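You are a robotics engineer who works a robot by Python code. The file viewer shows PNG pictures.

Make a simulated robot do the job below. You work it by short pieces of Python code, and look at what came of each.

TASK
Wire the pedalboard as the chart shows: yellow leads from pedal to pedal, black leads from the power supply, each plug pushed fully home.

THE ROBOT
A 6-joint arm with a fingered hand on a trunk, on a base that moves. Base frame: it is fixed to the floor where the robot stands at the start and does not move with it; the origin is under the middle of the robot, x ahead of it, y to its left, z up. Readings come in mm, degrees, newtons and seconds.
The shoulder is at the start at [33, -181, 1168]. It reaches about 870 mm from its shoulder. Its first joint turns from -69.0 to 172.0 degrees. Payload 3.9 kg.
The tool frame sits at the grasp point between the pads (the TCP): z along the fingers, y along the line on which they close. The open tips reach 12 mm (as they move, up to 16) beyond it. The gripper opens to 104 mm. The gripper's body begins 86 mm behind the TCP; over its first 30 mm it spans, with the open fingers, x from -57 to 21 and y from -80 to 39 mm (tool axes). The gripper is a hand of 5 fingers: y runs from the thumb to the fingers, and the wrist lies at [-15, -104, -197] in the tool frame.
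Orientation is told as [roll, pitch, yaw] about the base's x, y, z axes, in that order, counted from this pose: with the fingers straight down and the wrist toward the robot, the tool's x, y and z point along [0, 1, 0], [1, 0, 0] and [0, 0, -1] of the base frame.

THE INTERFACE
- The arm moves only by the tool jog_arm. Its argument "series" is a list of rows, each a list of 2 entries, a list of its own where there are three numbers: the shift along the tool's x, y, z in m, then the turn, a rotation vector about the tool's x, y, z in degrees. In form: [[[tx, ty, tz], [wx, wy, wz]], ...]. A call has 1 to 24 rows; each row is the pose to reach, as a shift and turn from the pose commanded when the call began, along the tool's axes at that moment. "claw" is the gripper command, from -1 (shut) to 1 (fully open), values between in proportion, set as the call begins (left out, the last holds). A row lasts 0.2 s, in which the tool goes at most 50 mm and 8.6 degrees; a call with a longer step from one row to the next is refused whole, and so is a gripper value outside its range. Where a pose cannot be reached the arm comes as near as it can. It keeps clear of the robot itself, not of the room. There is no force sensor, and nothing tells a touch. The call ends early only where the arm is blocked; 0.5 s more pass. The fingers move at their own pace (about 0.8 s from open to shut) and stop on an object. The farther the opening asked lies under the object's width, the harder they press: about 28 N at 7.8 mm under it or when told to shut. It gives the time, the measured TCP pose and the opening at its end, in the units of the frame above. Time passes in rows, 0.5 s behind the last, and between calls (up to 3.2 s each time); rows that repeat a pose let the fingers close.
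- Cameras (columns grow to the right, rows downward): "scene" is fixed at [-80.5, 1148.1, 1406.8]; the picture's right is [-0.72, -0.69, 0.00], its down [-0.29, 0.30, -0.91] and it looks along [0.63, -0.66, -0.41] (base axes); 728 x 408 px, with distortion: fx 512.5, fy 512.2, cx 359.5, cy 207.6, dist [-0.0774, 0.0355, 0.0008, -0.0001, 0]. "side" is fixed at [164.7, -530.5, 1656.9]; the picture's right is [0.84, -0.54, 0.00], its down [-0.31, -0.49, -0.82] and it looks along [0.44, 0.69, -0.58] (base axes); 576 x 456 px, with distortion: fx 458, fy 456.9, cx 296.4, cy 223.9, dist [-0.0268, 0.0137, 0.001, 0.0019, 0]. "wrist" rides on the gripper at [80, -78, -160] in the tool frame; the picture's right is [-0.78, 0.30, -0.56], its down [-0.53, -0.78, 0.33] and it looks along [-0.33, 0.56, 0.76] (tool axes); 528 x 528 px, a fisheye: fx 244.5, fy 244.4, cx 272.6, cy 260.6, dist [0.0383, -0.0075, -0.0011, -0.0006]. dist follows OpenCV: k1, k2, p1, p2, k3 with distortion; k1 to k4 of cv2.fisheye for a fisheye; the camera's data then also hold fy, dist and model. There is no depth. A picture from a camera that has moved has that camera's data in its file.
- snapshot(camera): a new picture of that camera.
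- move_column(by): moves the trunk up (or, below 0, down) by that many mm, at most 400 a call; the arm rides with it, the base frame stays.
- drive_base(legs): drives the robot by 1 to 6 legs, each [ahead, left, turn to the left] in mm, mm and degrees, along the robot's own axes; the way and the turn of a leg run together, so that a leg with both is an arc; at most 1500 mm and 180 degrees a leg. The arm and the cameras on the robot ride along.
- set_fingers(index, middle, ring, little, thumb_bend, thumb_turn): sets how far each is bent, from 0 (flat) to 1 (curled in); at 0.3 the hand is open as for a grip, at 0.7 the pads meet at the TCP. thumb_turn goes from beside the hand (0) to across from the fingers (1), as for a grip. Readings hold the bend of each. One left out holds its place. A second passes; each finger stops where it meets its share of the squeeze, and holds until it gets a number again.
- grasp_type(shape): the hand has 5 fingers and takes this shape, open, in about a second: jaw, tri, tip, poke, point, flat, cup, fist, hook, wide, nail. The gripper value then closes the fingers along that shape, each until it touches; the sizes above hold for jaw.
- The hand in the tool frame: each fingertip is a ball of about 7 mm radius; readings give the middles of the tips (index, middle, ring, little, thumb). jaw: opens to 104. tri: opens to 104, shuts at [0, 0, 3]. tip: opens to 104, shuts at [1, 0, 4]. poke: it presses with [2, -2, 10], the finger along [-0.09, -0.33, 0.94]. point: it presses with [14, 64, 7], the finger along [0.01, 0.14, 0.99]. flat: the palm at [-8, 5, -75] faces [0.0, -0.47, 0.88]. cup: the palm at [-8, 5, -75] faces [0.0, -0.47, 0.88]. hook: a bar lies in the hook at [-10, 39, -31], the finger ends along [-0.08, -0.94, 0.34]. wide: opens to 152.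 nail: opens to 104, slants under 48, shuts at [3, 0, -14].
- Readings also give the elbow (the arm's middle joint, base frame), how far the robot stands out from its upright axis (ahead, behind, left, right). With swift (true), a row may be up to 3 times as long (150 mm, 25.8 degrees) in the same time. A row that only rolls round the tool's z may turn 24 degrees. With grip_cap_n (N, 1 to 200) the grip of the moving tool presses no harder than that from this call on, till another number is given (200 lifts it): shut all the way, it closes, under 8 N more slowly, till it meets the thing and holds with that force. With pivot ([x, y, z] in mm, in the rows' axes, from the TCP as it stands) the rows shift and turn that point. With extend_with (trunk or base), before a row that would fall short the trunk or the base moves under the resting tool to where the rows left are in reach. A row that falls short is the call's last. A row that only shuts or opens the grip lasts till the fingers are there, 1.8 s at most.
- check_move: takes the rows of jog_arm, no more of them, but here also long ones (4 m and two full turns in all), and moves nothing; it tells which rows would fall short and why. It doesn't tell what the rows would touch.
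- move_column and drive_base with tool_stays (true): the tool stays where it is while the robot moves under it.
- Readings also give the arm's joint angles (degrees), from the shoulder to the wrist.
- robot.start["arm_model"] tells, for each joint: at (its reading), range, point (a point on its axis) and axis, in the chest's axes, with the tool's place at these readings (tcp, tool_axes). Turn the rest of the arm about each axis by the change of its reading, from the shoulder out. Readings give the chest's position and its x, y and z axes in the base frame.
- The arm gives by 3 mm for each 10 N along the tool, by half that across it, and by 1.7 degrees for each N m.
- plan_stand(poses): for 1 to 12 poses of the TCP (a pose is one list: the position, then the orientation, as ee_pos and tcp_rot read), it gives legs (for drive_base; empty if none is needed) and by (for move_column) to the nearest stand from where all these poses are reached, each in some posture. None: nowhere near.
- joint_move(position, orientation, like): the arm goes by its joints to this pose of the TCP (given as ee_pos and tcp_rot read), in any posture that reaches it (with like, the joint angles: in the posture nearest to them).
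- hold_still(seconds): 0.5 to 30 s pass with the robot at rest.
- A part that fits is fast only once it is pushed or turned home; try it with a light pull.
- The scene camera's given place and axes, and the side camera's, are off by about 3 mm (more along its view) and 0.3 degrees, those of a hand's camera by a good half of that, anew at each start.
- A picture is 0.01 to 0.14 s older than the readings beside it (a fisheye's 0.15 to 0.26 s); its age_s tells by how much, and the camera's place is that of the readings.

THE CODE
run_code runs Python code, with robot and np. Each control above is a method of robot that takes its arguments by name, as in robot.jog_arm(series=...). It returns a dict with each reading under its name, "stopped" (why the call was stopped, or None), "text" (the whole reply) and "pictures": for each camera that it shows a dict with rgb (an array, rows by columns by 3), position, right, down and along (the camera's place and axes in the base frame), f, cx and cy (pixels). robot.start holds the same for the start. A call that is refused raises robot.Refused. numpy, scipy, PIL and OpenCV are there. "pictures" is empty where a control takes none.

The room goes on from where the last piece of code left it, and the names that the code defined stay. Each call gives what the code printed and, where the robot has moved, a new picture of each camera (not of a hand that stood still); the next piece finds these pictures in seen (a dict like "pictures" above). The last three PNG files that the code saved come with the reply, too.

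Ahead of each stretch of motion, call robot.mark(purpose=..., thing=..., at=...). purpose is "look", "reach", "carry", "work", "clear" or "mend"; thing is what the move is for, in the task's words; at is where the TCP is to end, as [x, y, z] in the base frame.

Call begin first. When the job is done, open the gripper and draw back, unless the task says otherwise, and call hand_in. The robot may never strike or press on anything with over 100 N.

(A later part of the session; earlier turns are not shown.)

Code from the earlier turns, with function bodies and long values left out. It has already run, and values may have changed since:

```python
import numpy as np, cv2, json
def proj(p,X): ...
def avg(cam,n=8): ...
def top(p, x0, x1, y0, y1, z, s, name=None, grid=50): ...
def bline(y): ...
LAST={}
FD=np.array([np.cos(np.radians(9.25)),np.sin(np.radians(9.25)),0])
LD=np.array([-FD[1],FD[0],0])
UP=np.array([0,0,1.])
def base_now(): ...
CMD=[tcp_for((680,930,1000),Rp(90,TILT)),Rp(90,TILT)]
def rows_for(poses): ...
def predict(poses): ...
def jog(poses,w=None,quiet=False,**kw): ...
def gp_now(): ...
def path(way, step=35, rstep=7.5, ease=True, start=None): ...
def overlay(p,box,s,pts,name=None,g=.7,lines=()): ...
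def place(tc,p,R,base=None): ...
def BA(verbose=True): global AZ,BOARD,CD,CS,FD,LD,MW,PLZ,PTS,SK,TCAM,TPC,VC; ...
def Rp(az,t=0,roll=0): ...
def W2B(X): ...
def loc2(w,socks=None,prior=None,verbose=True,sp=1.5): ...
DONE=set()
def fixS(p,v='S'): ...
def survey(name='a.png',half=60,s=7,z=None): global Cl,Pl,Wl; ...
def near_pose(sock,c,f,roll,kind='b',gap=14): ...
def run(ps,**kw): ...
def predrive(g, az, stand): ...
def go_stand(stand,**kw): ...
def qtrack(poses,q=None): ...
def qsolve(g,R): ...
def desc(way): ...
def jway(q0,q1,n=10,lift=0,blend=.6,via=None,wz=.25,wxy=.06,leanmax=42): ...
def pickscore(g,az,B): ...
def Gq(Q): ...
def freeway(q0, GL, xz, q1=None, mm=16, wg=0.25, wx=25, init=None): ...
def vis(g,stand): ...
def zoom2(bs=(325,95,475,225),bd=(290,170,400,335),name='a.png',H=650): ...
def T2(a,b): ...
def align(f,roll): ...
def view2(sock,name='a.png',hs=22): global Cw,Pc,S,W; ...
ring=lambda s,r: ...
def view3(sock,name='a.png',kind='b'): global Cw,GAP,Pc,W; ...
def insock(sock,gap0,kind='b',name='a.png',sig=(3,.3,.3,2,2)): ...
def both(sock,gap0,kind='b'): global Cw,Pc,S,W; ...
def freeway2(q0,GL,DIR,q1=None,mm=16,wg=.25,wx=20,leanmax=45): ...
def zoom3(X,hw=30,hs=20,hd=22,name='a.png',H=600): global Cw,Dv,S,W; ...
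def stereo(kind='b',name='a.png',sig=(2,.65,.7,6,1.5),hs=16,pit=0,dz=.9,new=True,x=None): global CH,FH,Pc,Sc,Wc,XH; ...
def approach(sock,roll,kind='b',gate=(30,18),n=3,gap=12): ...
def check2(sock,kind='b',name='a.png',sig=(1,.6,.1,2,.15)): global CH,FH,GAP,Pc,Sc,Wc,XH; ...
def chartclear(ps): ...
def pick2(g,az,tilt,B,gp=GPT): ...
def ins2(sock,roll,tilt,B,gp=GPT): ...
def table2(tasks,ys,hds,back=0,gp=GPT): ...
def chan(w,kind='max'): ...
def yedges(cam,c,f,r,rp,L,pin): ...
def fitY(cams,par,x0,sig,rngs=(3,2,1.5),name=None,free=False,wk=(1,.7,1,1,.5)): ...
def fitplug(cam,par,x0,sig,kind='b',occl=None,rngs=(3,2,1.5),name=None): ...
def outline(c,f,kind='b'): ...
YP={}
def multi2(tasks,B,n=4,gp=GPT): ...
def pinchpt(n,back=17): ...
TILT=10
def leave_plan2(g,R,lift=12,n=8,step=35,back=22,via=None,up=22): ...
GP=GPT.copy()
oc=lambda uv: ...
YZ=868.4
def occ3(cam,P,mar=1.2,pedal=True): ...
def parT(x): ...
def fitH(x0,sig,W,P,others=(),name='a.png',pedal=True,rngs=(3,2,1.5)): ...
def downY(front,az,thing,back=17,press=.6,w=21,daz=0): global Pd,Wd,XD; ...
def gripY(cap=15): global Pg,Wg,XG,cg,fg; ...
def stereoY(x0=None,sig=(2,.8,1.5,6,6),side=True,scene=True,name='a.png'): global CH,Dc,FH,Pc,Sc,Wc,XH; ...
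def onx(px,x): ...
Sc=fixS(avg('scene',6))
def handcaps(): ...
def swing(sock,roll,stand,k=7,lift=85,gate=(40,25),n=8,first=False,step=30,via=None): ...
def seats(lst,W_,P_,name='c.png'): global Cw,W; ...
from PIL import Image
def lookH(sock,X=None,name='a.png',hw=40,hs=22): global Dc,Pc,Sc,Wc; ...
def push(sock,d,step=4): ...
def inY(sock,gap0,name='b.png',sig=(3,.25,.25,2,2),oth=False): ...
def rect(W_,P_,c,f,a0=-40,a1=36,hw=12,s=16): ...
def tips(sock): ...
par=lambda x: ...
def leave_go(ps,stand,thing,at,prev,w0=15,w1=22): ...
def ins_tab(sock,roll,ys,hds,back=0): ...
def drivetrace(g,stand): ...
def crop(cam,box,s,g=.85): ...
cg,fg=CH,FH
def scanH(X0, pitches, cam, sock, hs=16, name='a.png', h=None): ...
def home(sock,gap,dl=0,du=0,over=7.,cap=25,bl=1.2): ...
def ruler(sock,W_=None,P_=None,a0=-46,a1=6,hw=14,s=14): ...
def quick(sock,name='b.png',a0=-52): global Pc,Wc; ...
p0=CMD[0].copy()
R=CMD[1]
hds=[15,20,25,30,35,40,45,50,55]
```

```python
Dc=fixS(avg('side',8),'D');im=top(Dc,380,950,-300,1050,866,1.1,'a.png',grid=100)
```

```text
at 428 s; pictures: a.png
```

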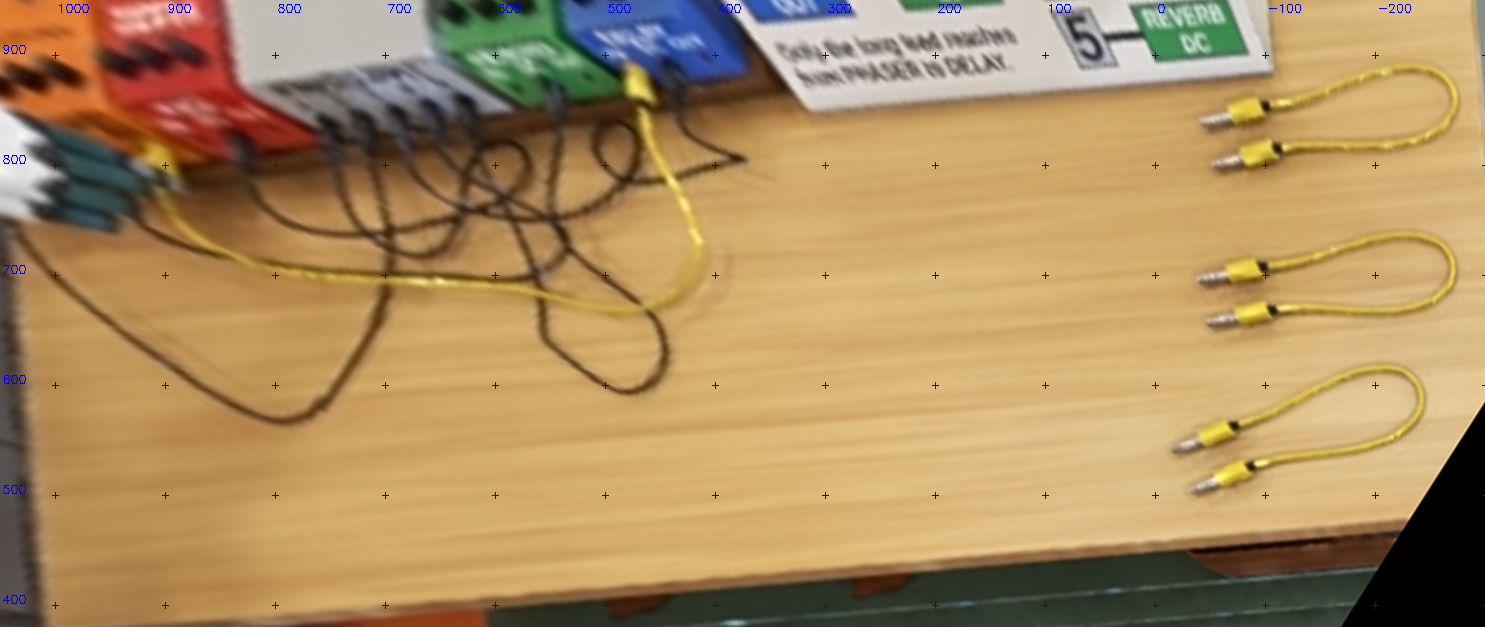

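```python
stand=(bline(115)-5,115,20.6)
gL=pinchpt('2a',18);az=YP['2a'][2]
gv,azv=predrive(gL+UP*52,az,stand);print(gv,azv)
ps=leave_plan2(gv,Rp(azv,TILT),lift=35,n=5)
print([ (p+R@GP).round(0).tolist() for p,R in ps[:8]]);print(drivetrace(gv,stand))
```

```text
[577.23 716.56 920.4 ] 102.83990450884504
   [733. 798. 951.] FLU [-59. 174.  49.] az 12 lean 25 xz 0.38
   [721. 771. 962.] FLU [-76. 150.  60.] az 33 lean 28 xz 0.45
   [687. 750. 959.] FLU [-113.  134.   57.] az 58 lean 24 xz 0.41
   [638. 731. 943.] FLU [-165.  124.   41.] az 82 lean 17 xz 0.29
   [577. 717. 920.] FLU [-227.  119.   19.] az 103 lean 10 xz 0.17
22 (array([-20.,  49.,   0., 116.,  34., -52.,  34.]), np.float64(19.3)) 27.751040007920494
[[753.0, 839.0, 902.0], [753.0, 839.0, 902.0], [749.0, 838.0, 909.0], [745.0, 837.0, 916.0], [742.0, 836.0, 924.0], [731.0, 834.0, 931.0], [720.0, 833.0, 938.0], [723.0, 825.0, 940.0]]
[[-227.0, 119.0, 19.0], [-236.0, -44.0, 19.0], [-244.0, -207.0, 19.0], [-253.0, -370.0, 19.0], [-262.0, -533.0, 19.0], [-271.0, -696.0, 19.0]]
at 428 s; pictures: none, as the robot has not moved
```

```python
robot.mark(purpose='clear',thing='plug in P_out',at=[float(v) for v in ps[-1][0]]);run(ps,w=22)
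robot.mark(purpose='reach',thing='first plug of a short yellow lead',at=[float(v) for v in gL+UP*52-Rp(az,TILT)@GP]);go_stand(stand)
im=survey(z=YZ);print(gp_now(),LAST['fingertips'])
```

```text
22 (array([-20.,  49.,   0., 116.,  34., -52.,  34.]), np.float64(19.3))
t 433.7 stopped None pos [578.7 715.9 924.7] err(F,L,U) [1.24 0.78 0.53] rot [ 0.02 -0.1  -0.04] w 23.5 q [-18.7, 48.0, 0.0, 116.5, 33.6, -53.0, 34.3]
{'time': 440.1, 'stopped': None, 'ee_pos': [661.7, -75.0, 924.6], 'tcp_rot': [9.9, 0.0, 13.1], 'width': 23.5, 'joint angles': [-18.5, 47.7, 0.0, 116.6, 33.3, -53.4, 34.1], 'robot x, y, heading': [162.4, 132.8, 20.8]}
cmd-read [-0.39 -0.55 -0.14]
loc-read [0. 0. 0. 0. 0. 0.] | loc-cmd FLU [1.26 0.3  0.92] [-0.04 -0.03 -0.05] | socks 0  knobs 0 
[660.93 -73.91 920.69] [[0.0, 18.6, 4.5], [-8.5, -4.4, -47.7], [-25.6, -7.2, -55.8], [-36.2, -8.3, -61.5], [-0.3, -18.6, 3.0]]
at 440 s; pictures: scene, wrist, side, a.png
```

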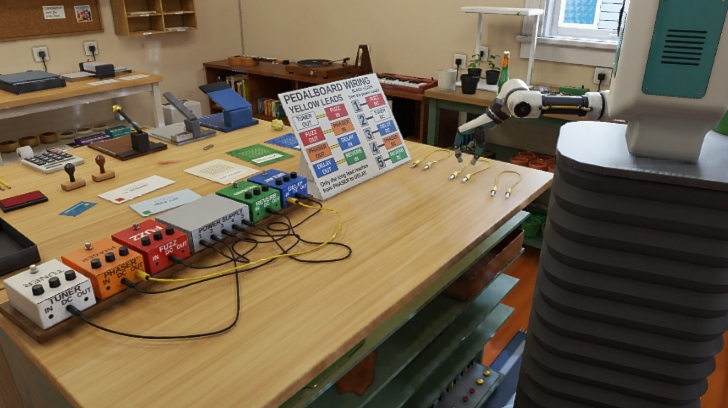

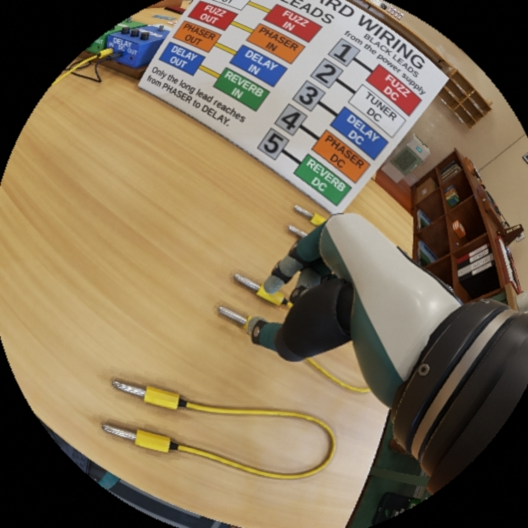

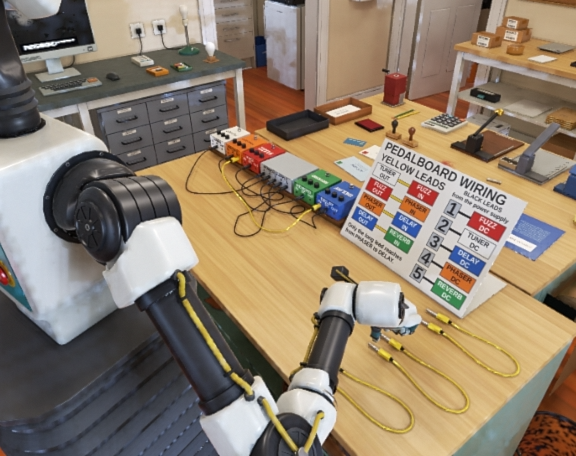

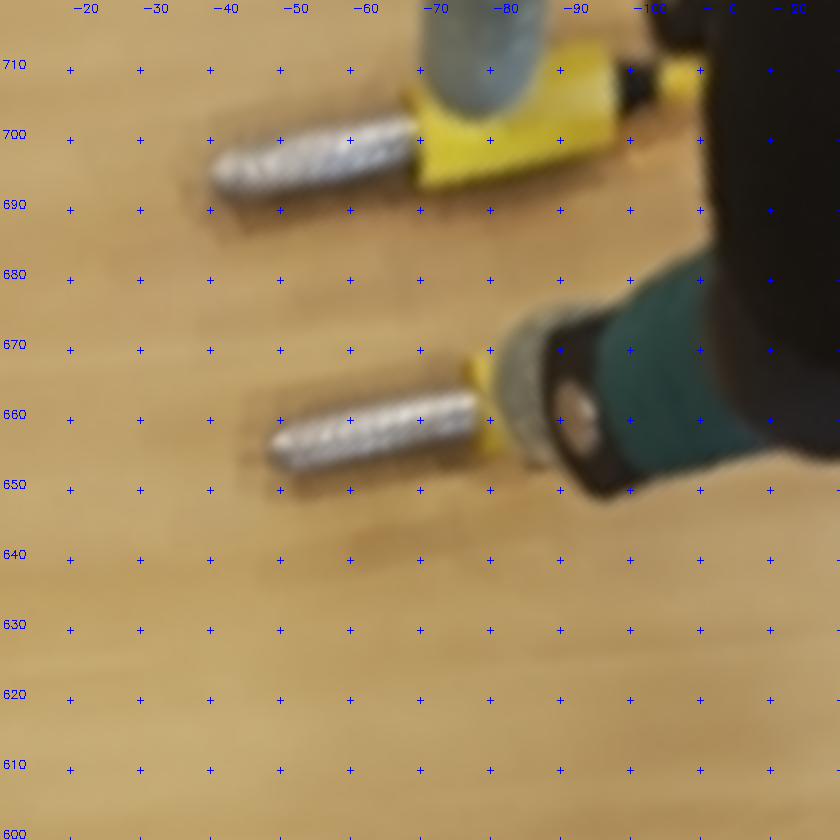

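```python
downY((661.5,-77.5),102.5,'first plug of a short yellow lead',back=18.5,w=22)
```

```text
on table [661.81 -78.36 102.39] 0.05
7 (array([-17.,  43.,   0., 107.,  34., -47.,  26.]), np.float64(29.2))
t 441.8 stopped None pos [666.2 -97.9 871.3] err(F,L,U) [0.85 0.44 0.06] rot [-0.12 -0.15  0.06] w 23.7 q [-17.4, 42.8, 0.0, 106.8, 34.7, -47.4, 25.4]
loc-read [0. 0. 0. 0. 0. 0.] | loc-cmd FLU [1.73 0.03 0.68] [-0.14 -0.13  0.04] | socks 0  knobs 0 
d,y,h,yaw,pitch [19.86 -1.06 -0.24  0.18 10.01  6.49  3.39] 0.12
[[0.0, 18.6, 4.5], [-8.5, -4.4, -47.7], [-25.6, -7.2, -55.8], [-36.2, -8.3, -61.5], [-0.3, -18.6, 3.0]] [666.78 -96.53 868.15]
at 442 s; pictures: scene, wrist, side, b.png, a.png
```

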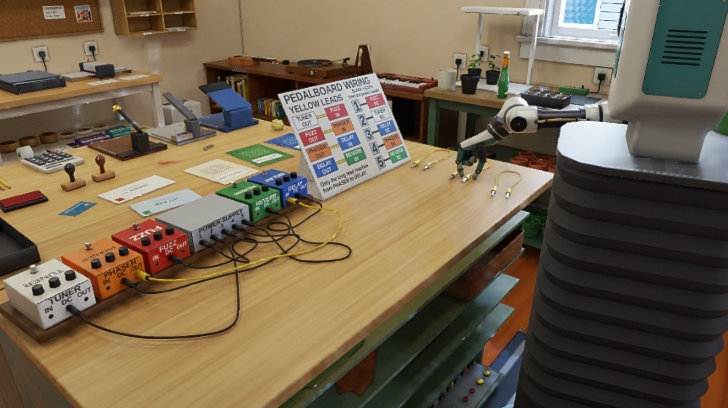

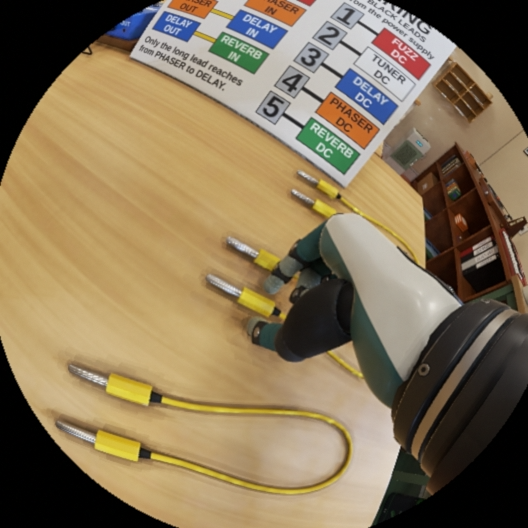

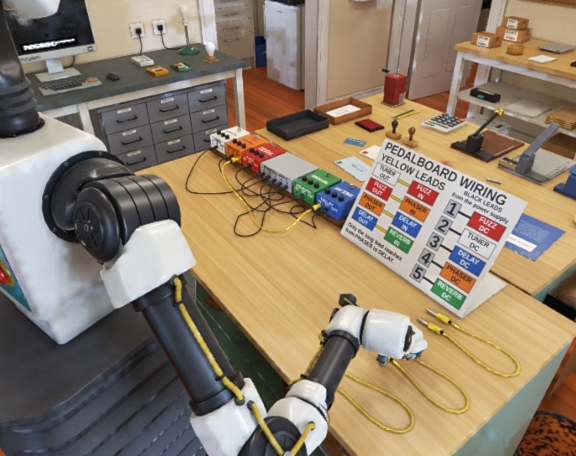

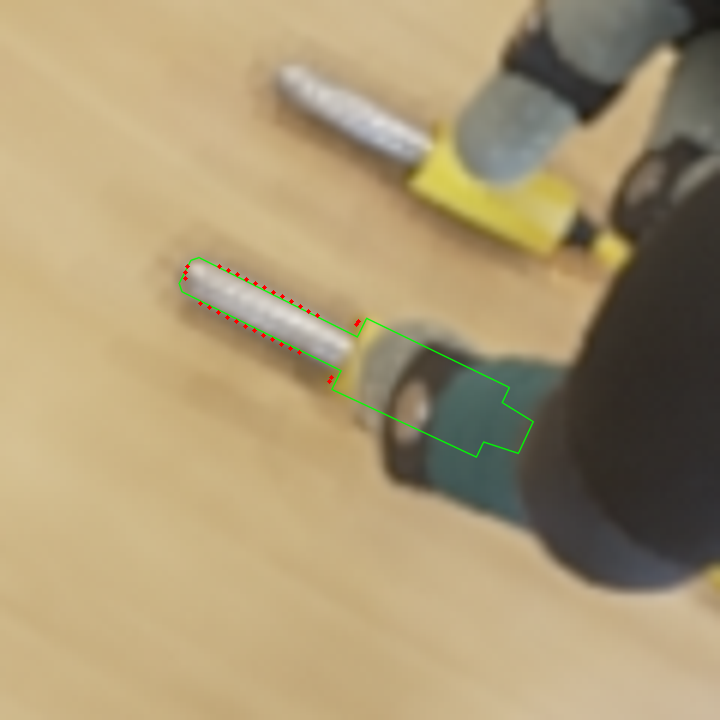

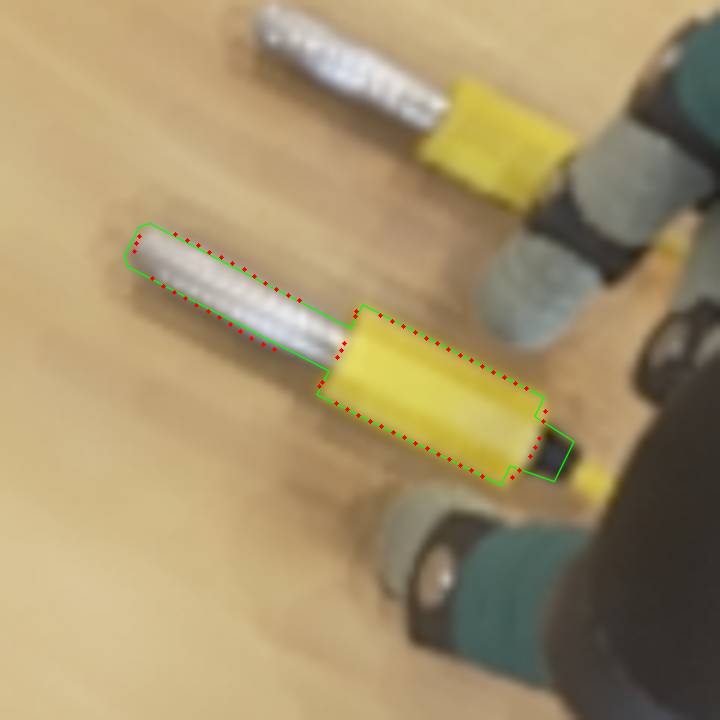

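```python
gripY(15)
stand=(bline(940),940,20.8)
def carry_plan(g,R,n=5,lift=25,step=30,via=None):
    g0=gp_now();R0=CMD[1];g1=g0+UP*22;ps=path([(g1,R0)],step=8,ease=False);q0=qtrack(ps)[-1][0];q1,s1=qsolve(g,R);print(q1,s1)
    way=jway(q0,q1,n,lift=lift,via=via);way[-1]=(np.array(g,float),R);desc(way);ps+=path(way,step=step,rstep=8.3,start=(g1,R0));print(len(ps),predict(ps),'chart',min(chartclear(ps)));return ps
for az in (30,45,60,75):
    for z in (960,990): print(az,z,qsolve(np.array([555,20,z]),Rp(az,10)))
print(base_now())
```

```text
t 443.7 stopped None pos [665.9 -97.9 871.4] err(F,L,U) [0.55 0.49 0.16] rot [-0.02 -0.13  0.06] w 9.3 q [-17.4, 42.9, 0.0, 106.8, 34.7, -47.3, 25.5]
[[0.9, 10.3, 3.5], [0.1, -11.8, 3.0]]
loc-read [0. 0. 0. 0. 0. 0.] | loc-cmd FLU [1.44 0.12 0.71] [-0.07 -0.13  0.03] | socks 0  knobs 0 
d,y,h,yaw,pitch [20.11 -1.83 -0.23 -0.03 10.    6.54  3.19] 0.1
30 960 (array([ -8.97, -25.02,   0.  , 122.44, -56.7 , -86.  ,  65.61]), np.float64(-2.024450483206209))
30 990 (array([ -5.98, -27.  ,   0.  , 125.85, -58.86, -89.24,  60.43]), np.float64(-3.99661265106829))
45 960 (array([-12.19, -22.58,   0.  , 127.77, -46.88, -81.53,  51.36]), np.float64(0.41723696071153427))
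45 990 (array([ -8.88, -24.61,   0.  , 131.34, -48.72, -85.77,  46.26]), np.float64(-1.6056205304821844))
60 960 (array([-14.6 , -16.91,   0.  , 132.55, -33.92, -80.95,  38.98]), np.float64(6.090913635456218))
60 990 (array([-11.03, -18.58,   0.  , 136.29, -35.4 , -86.6 ,  34.57]), np.float64(4.415624314741024))
75 960 (array([-16.78,  -7.6 ,   0.  , 136.38, -18.78, -82.28,  30.72]), np.float64(7.6167414379347065))
75 990 (array([-13.22,  -8.48,   0.  , 140.31, -19.54, -89.2 ,  27.96]), np.float64(3.6921941516728793))
[162.4 133.1  20.8]
at 444 s; pictures: scene, wrist, side, a.png
```

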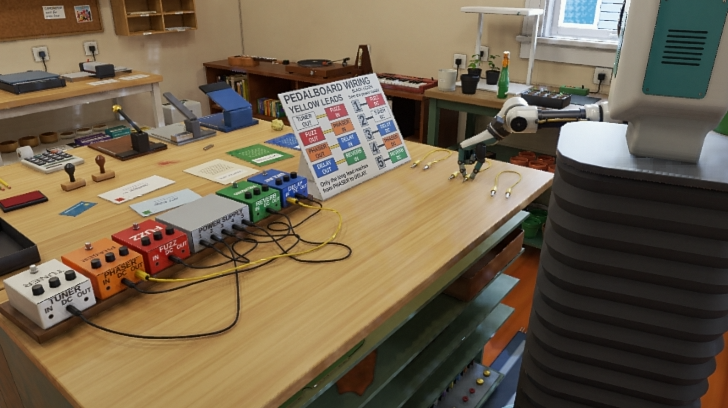

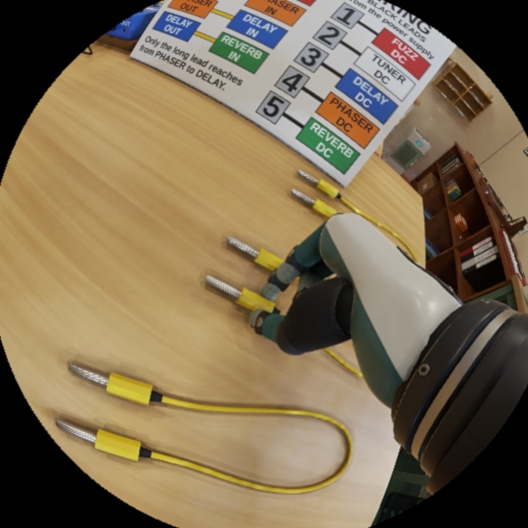

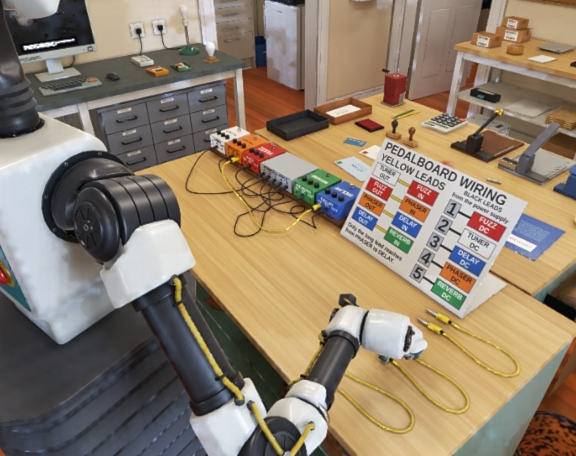

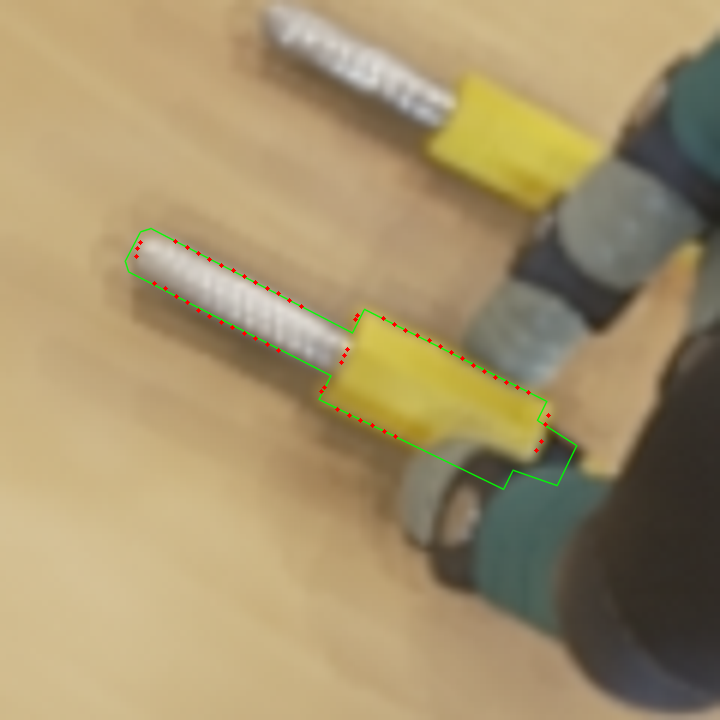

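```python
stand=(bline(965),965,20.8)
ps=carry_plan((560,0,940),Rp(72,8),n=4,lift=12)
r=robot.check_move(series=rows_for(ps));print(r['text'][:600])
print(drivetrace(ps[-1][0],stand))
```

```text
[-18.36  -2.95   0.   132.84 -19.2  -79.97  37.08] 11.157335670379155
   [652. -53. 907.] FLU [-277. -652.    6.] az 101 lean 8 xz 0.13
   [633. -26. 925.] FLU [-292. -622.   23.] az 95 lean 8 xz 0.11
   [602. -10. 935.] FLU [-319. -602.   33.] az 85 lean 8 xz 0.12
   [560.   0. 940.] FLU [-359. -585.   38.] az 72 lean 8 xz 0.14
10 (array([-18.,  -3.,   0., 133., -19., -80.,  37.]), np.float64(11.2)) chart 164
would fall short: row 10 (row 10: the arm would meet the robot's body; short by 14.0 mm and 4.0 degrees; the last pose is in reach with the trunk moved by -50.0 mm; with extend_with the robot looks for a place from which the rows are in reach)
fingertips at the last pose, as now bent (base frame): [[570.0, -2.0, 940.0], [552.0, -14.0, 998.0], [543.0, -29.0, 1003.0], [538.0, -41.0, 1007.0], [548.0, 4.0, 941.0]]
[[-360.0, -586.0, 42.0], [-346.0, -420.0, 42.0], [-331.0, -254.0, 42.0], [-317.0, -88.0, 42.0], [-303.0, 79.0, 42.0], [-289.0, 245.0, 42.0]]
at 444 s; pictures: scene, wrist, side
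```

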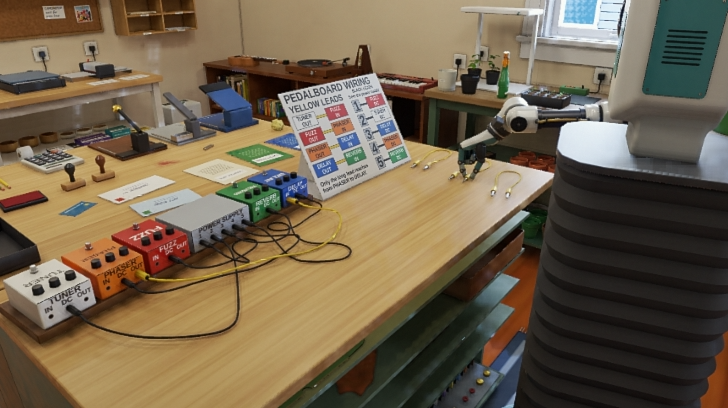

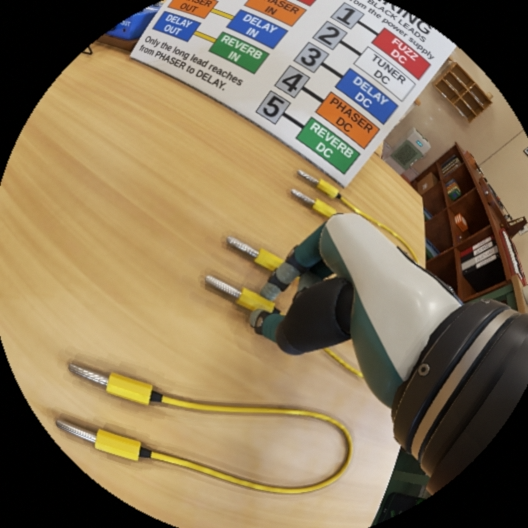

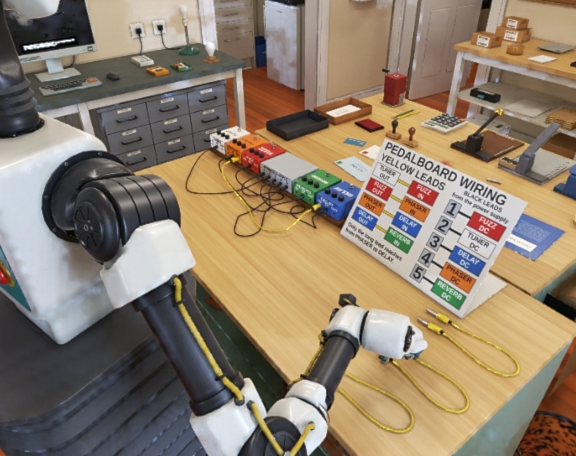

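```python
ps=carry_plan((560,0,945),Rp(70,8,16),n=4,lift=12)
r=robot.check_move(series=rows_for(ps));print(r['text'][:300])
```

```text
[  -9.65    9.46    0.    131.72   -0.79 -101.97   47.34] 12.27869987357576
   [651. -60. 909.] FLU [-279. -659.    8.] az 98 lean 9 xz 0.15
   [631. -36. 927.] FLU [-294. -631.   26.] az 91 lean 9 xz 0.14
   [601. -18. 938.] FLU [-322. -609.   36.] az 80 lean 12 xz 0.14
   [560.   0. 945.] FLU [-359. -585.   43.] az 68 lean 18 xz 0.13
10 (array([ -10.,    9.,    0.,  132.,   -1., -102.,   47.]), np.float64(12.3)) chart 164
every row is in reach
fingertips at the last pose, as now bent (base frame): [[569.0, -2.0, 942.0], [566.0, -20.0, 1002.0], [558.0, -34.0, 1008.0], [554.0, -46.0, 1012.0], [549.0, 4.0, 949.0]]
at 444 s; pictures: scene, wrist, side
```

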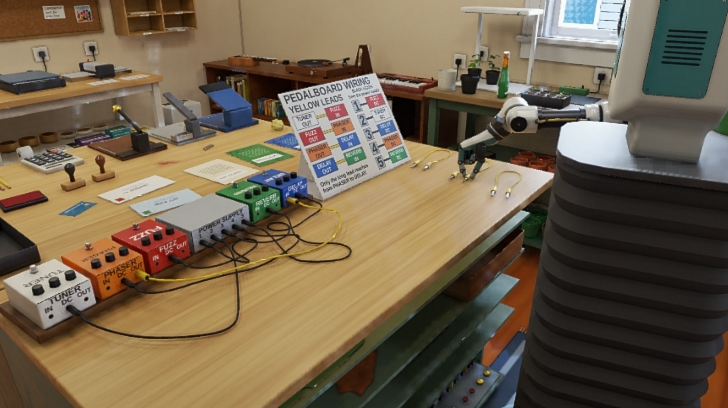

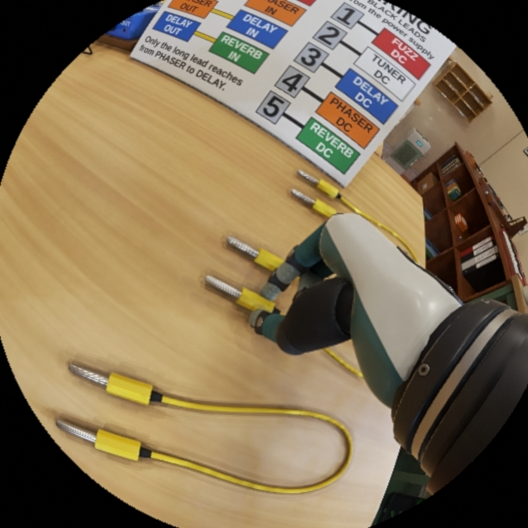

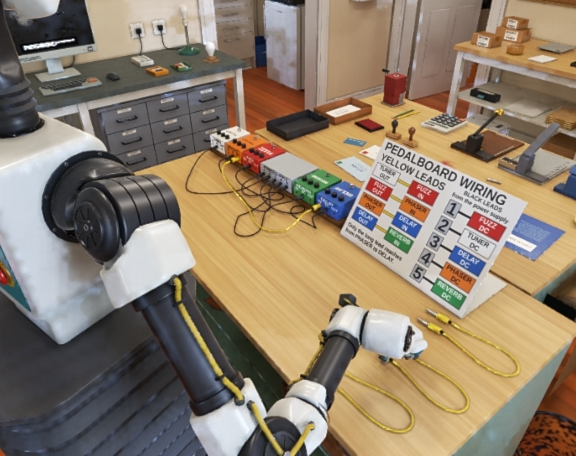

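```python
stand=(bline(960),960,23.5)
at=near_pose('F_in',cg,fg,-3,'y',10);at=at[0]-at[1]@GP
robot.mark(purpose='carry',thing='first plug of a short yellow lead to F_in',at=[float(v) for v in at])
run(ps);print(np.array(LAST['fingertips'])[[0,4]].tolist())
go_stand(stand)
Dc=fixS(avg('side',8),'D');im=top(Dc,380,950,-300,1050,866,1.1,'a.png',grid=100)
```

```text
10 (array([ -10.,    9.,    0.,  132.,   -1., -102.,   47.]), np.float64(12.3))
t 446.1 stopped None pos [560.2  -1.5 950.4] err(F,L,U) [-0.21  0.35  1.73] rot [ 0.02 -0.22 -0.03] w 9.4 q [-9.5, 9.3, 0.0, 131.8, -0.9, -102.0, 47.4]
[[0.9, 10.3, 3.5], [0.1, -11.8, 3.0]]
{'time': 451.0, 'stopped': None, 'ee_pos': [507.5, 850.6, 950.3], 'tcp_rot': [8.1, 15.9, -17.1], 'width': 9.6, 'joint angles': [-9.4, 9.3, 0.0, 131.7, -0.8, -102.1, 47.2], 'robot x, y, heading': [104.8, 968.7, 23.4]}
cmd-read [ 0.36  0.46 -0.54]
at 451 s; pictures: scene, wrist, side, a.png
```

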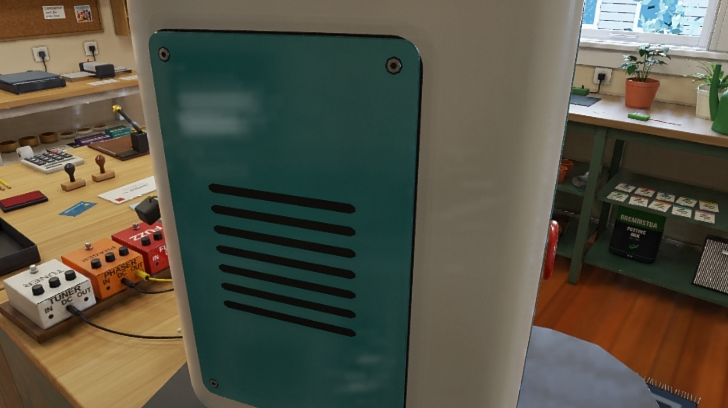

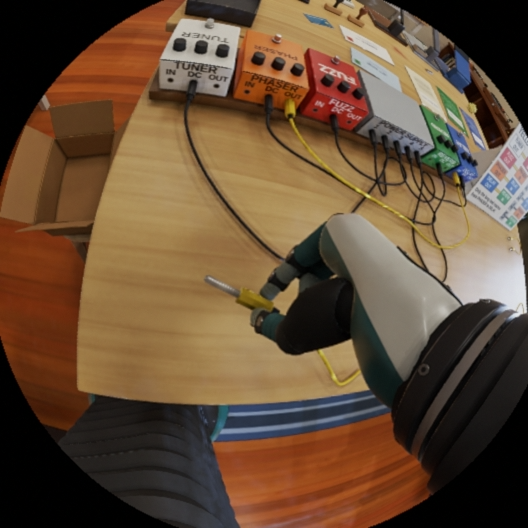

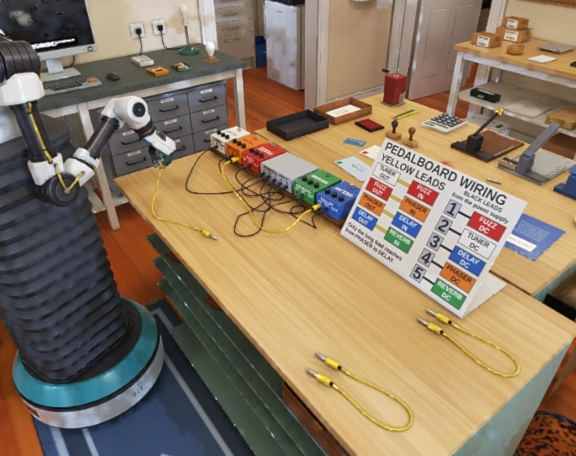

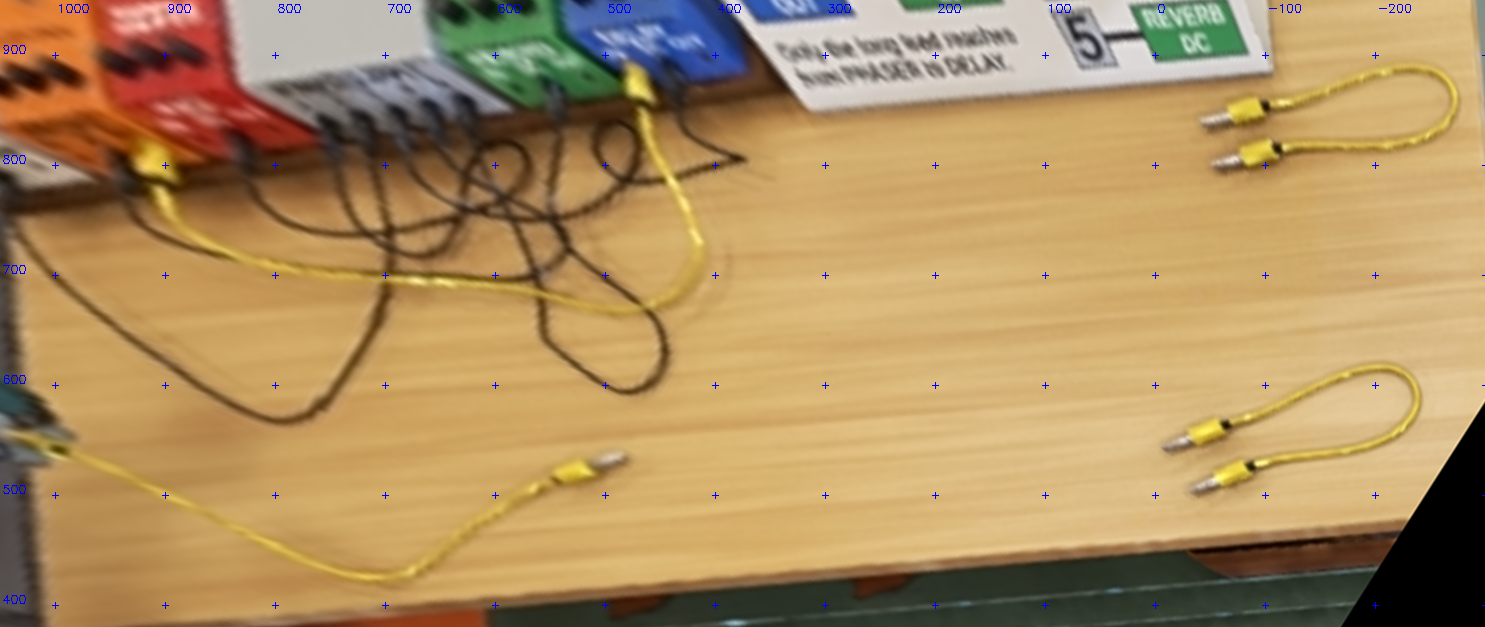

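```python
Wc=avg('wrist',6);Pc=loc2(Wc);Dc=fixS(avg('side',16),'D')
def scanH(X0,pitches,cam,at=None,sock=None,hs=16,name='a.png',h=None):
    Cw=place(TCAM,*Pc,Wc);par=lambda x:(Pc[0]+Pc[1]@parT(x)[0],Pc[1]@parT(x)[1]);ims=[];out=[]
    at=par(X0)[0]+6*par(X0)[1] if at is None else at;pts=[SK[sock]] if sock else []
    u=proj(cam,at)[0].round().astype(int);box=(u[0]-hs,u[1]-hs*5//8,u[0]+hs,u[1]+hs*5//8);s=480/(2*hs)
    ims.append(overlay(cam,box,s,pts,g=.9))
    for p in pitches:
        x0=np.array(X0,float);x0[4]=p;x0[3]+=(p-X0[4])*.43
        if h is not None: x0[2]=h
        x,c,f,im,e=fitY([(Cw,occ3(Cw,Pc),1)],par,x0,(1.5,1,.05,5,.02));out.append(x[:5])
        print(x[:7].round(2),round(e,3),*(['tip',(W2B(c+30.2*f)-W2B(SK[sock])).round(1),'dir',np.degrees([f@LD,f[2]]).round(1)] if sock else []))
        im=overlay(cam,box,s,pts,g=.9,lines=[np.array([c-34*f,c+30.2*f]),outline(c,f,'y')(cam)]);cv2.putText(im,str(p),(5,20),0,.7,(255,0,0),2);ims.append(im)
    while len(ims)%3: ims.append(ims[0]*0)
    Image.fromarray(np.vstack([np.hstack(ims[i:i+3]) for i in range(0,len(ims),3)])).save(name);return out
XS=scanH([20,-1.5,.3,0,10],[6,8,10,12,14],Dc)
```

```text
loc-read [-1.24 -1.09 -0.04 -0.04  0.01  0.  ] | loc-cmd FLU [-1.4  -1.31  0.78] [-0.04 -0.01  0.13] | socks 3 0.04 knobs 0 
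[20.75 -1.16  0.3  -2.61  6.    6.21  2.67] 0.167
[20.56 -1.07  0.3  -1.89  8.    6.13  2.69] 0.192
[20.36 -0.86  0.3  -1.32 10.    5.96  2.71] 0.168
[20.05  0.35  0.3  -2.25 12.    4.92  2.72] 0.219
[19.97  0.35  0.3  -1.37 14.    4.93  2.74] 0.199
at 451 s; pictures: a.png
```

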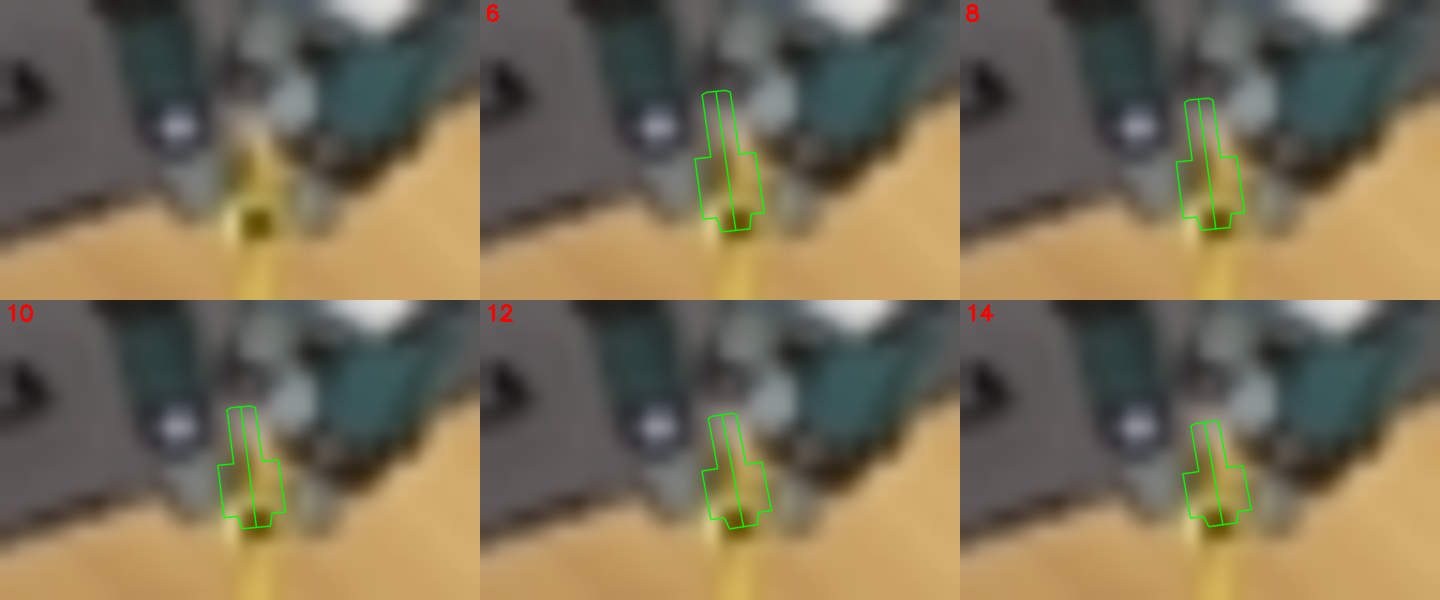

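```python
XH=np.array([20.2,-1.3,.3,-.5,11.]);CH,FH=parT(XH);cg,fg=CH,FH
ps=approach('F_in',-3,kind='y',gate=(22,20),n=5,gap=10)
r=robot.check_move(series=rows_for(ps));print(r['text'][:200])
```

```text
[558. 841. 941.] FLU [-226.  245.   39.] az 56 lean 15 xz 0.12
   [604. 827. 936.] FLU [-182.  225.   34.] az 42 lean 12 xz 0.11
   [645. 814. 931.] FLU [-144.  204.   29.] az 30 lean 10 xz 0.12
   [682. 801. 926.] FLU [-110.  185.   24.] az 18 lean 9 xz 0.15
   [713. 788. 922.] FLU [-81. 169.  20.] az 9 lean 11 xz 0.19
   [734. 792. 902.] FLU [-59. 169.   0.] az 9 lean 11 xz 0.19
(array([ 27.,   7.,   0.,  66., -35., -91., 104.]), np.float64(13.0)) [(array([ 36.82,   7.18,   0.  ,  49.42, -35.83, -85.24, 106.74]), np.float64(29.75844941145961))]
every row is in reach
fingertips at the last pose, as now bent (base frame): [[735.0, 781.0, 903.0], [712.0, 793.0, 963.0], [694.0, 793.0, 965.0], [681.0, 793.0, 968.0], [731.0, 803.0, 903.0]]
at 451 s; pictures: scene, wrist, side
```

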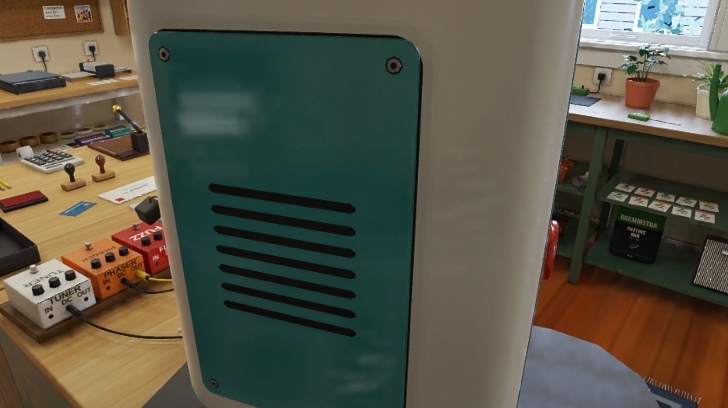

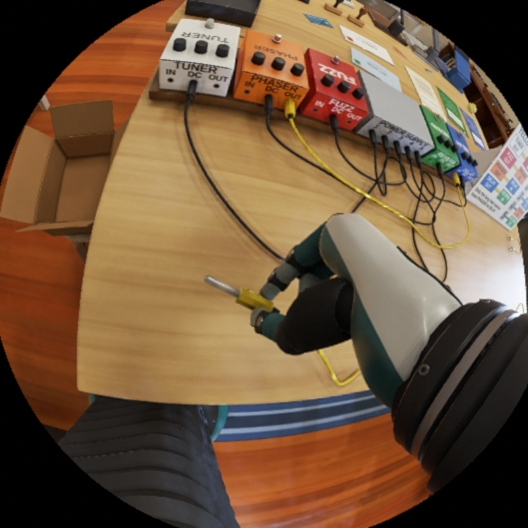

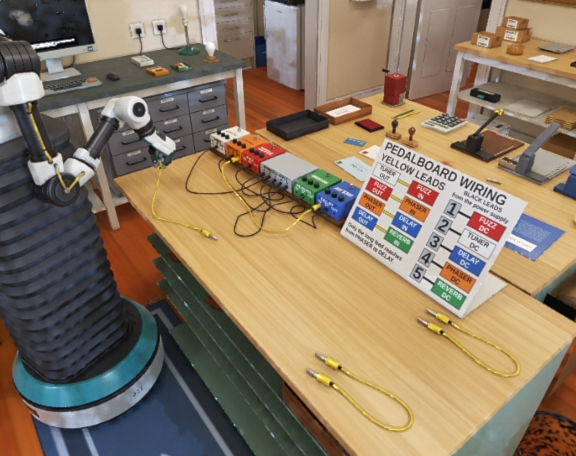

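```python
run(ps)
def near_look(sock,pitches=(7,9,11,13,15),cam='D',h=None):
    global Wc,Pc,Dc,Sc,XS
    Wc=avg('wrist',6);Pc=loc2(Wc);Dc=fixS(avg('side',16),'D');Sc=fixS(avg('scene',8));print(np.array(LAST['fingertips'])[[0,4]].tolist())
    XS=scanH(XH,pitches,Dc,SK[sock]-28*FD,sock,name='a.png',h=h)
    with contextlib.redirect_stdout(io.StringIO()): scanH(XH,pitches,Sc,SK[sock]-28*FD,sock,hs=24,name='b.png',h=h)
    Cw=place(TCAM,*Pc,Wc);c,f=parT(XS[len(XS)//2]);c=Pc[0]+Pc[1]@c;f=Pc[1]@f;u=proj(Cw,c+5*f)[0].round().astype(int)
    overlay(Cw,(u[0]-70,u[1]-50,u[0]+70,u[1]+50),7,[SK[sock]],name='c.png',lines=[outline(c,f,'y')(Cw)])
import contextlib,io
near_look('F_in')
```

```text
11 (array([ 27.,   7.,   0.,  66., -35., -91., 104.]), np.float64(13.0))
t 454.1 stopped None pos [733.1 791.8 907.2] err(F,L,U) [ 0.46 -0.21  1.52] rot [-0.    0.03  0.12] w 9.7 q [26.7, 6.9, 0.0, 65.9, -35.3, -91.0, 104.0]
loc-read [ 0.04  0.45 -0.69 -0.08 -0.09 -0.09] | loc-cmd FLU [ 0.94 -0.23  0.72] [-0.05 -0.03  0.  ] | socks 0  knobs 6 0.15
[[1.1, 9.8, 3.2], [-0.5, -11.5, 2.6]]
[20.78 -1.91  0.31 -2.49  7.    6.48  3.04] 0.277 tip [-7.6  3.2  4.1] dir [2.2 3.9]
[20.6  -1.91  0.31 -1.63  9.    6.48  3.08] 0.293 tip [-7.7  2.4  2.4] dir [1.2 2. ]
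[20.44 -1.91  0.31 -0.78 11.    6.49  3.11] 0.298 tip [-7.8  1.5  0.6] dir [0.3 0. ]
[20.3  -1.91  0.31  0.09 13.    6.5   3.13] 0.317 tip [-8.   0.7 -1.1] dir [-0.7 -1.9]
[20.19 -1.92  0.31  0.99 15.    6.51  3.16] 0.309 tip [-8.2 -0.2 -2.8] dir [-1.7 -3.9]
at 454 s; pictures: scene, wrist, side, a.png, b.png, c.png
```

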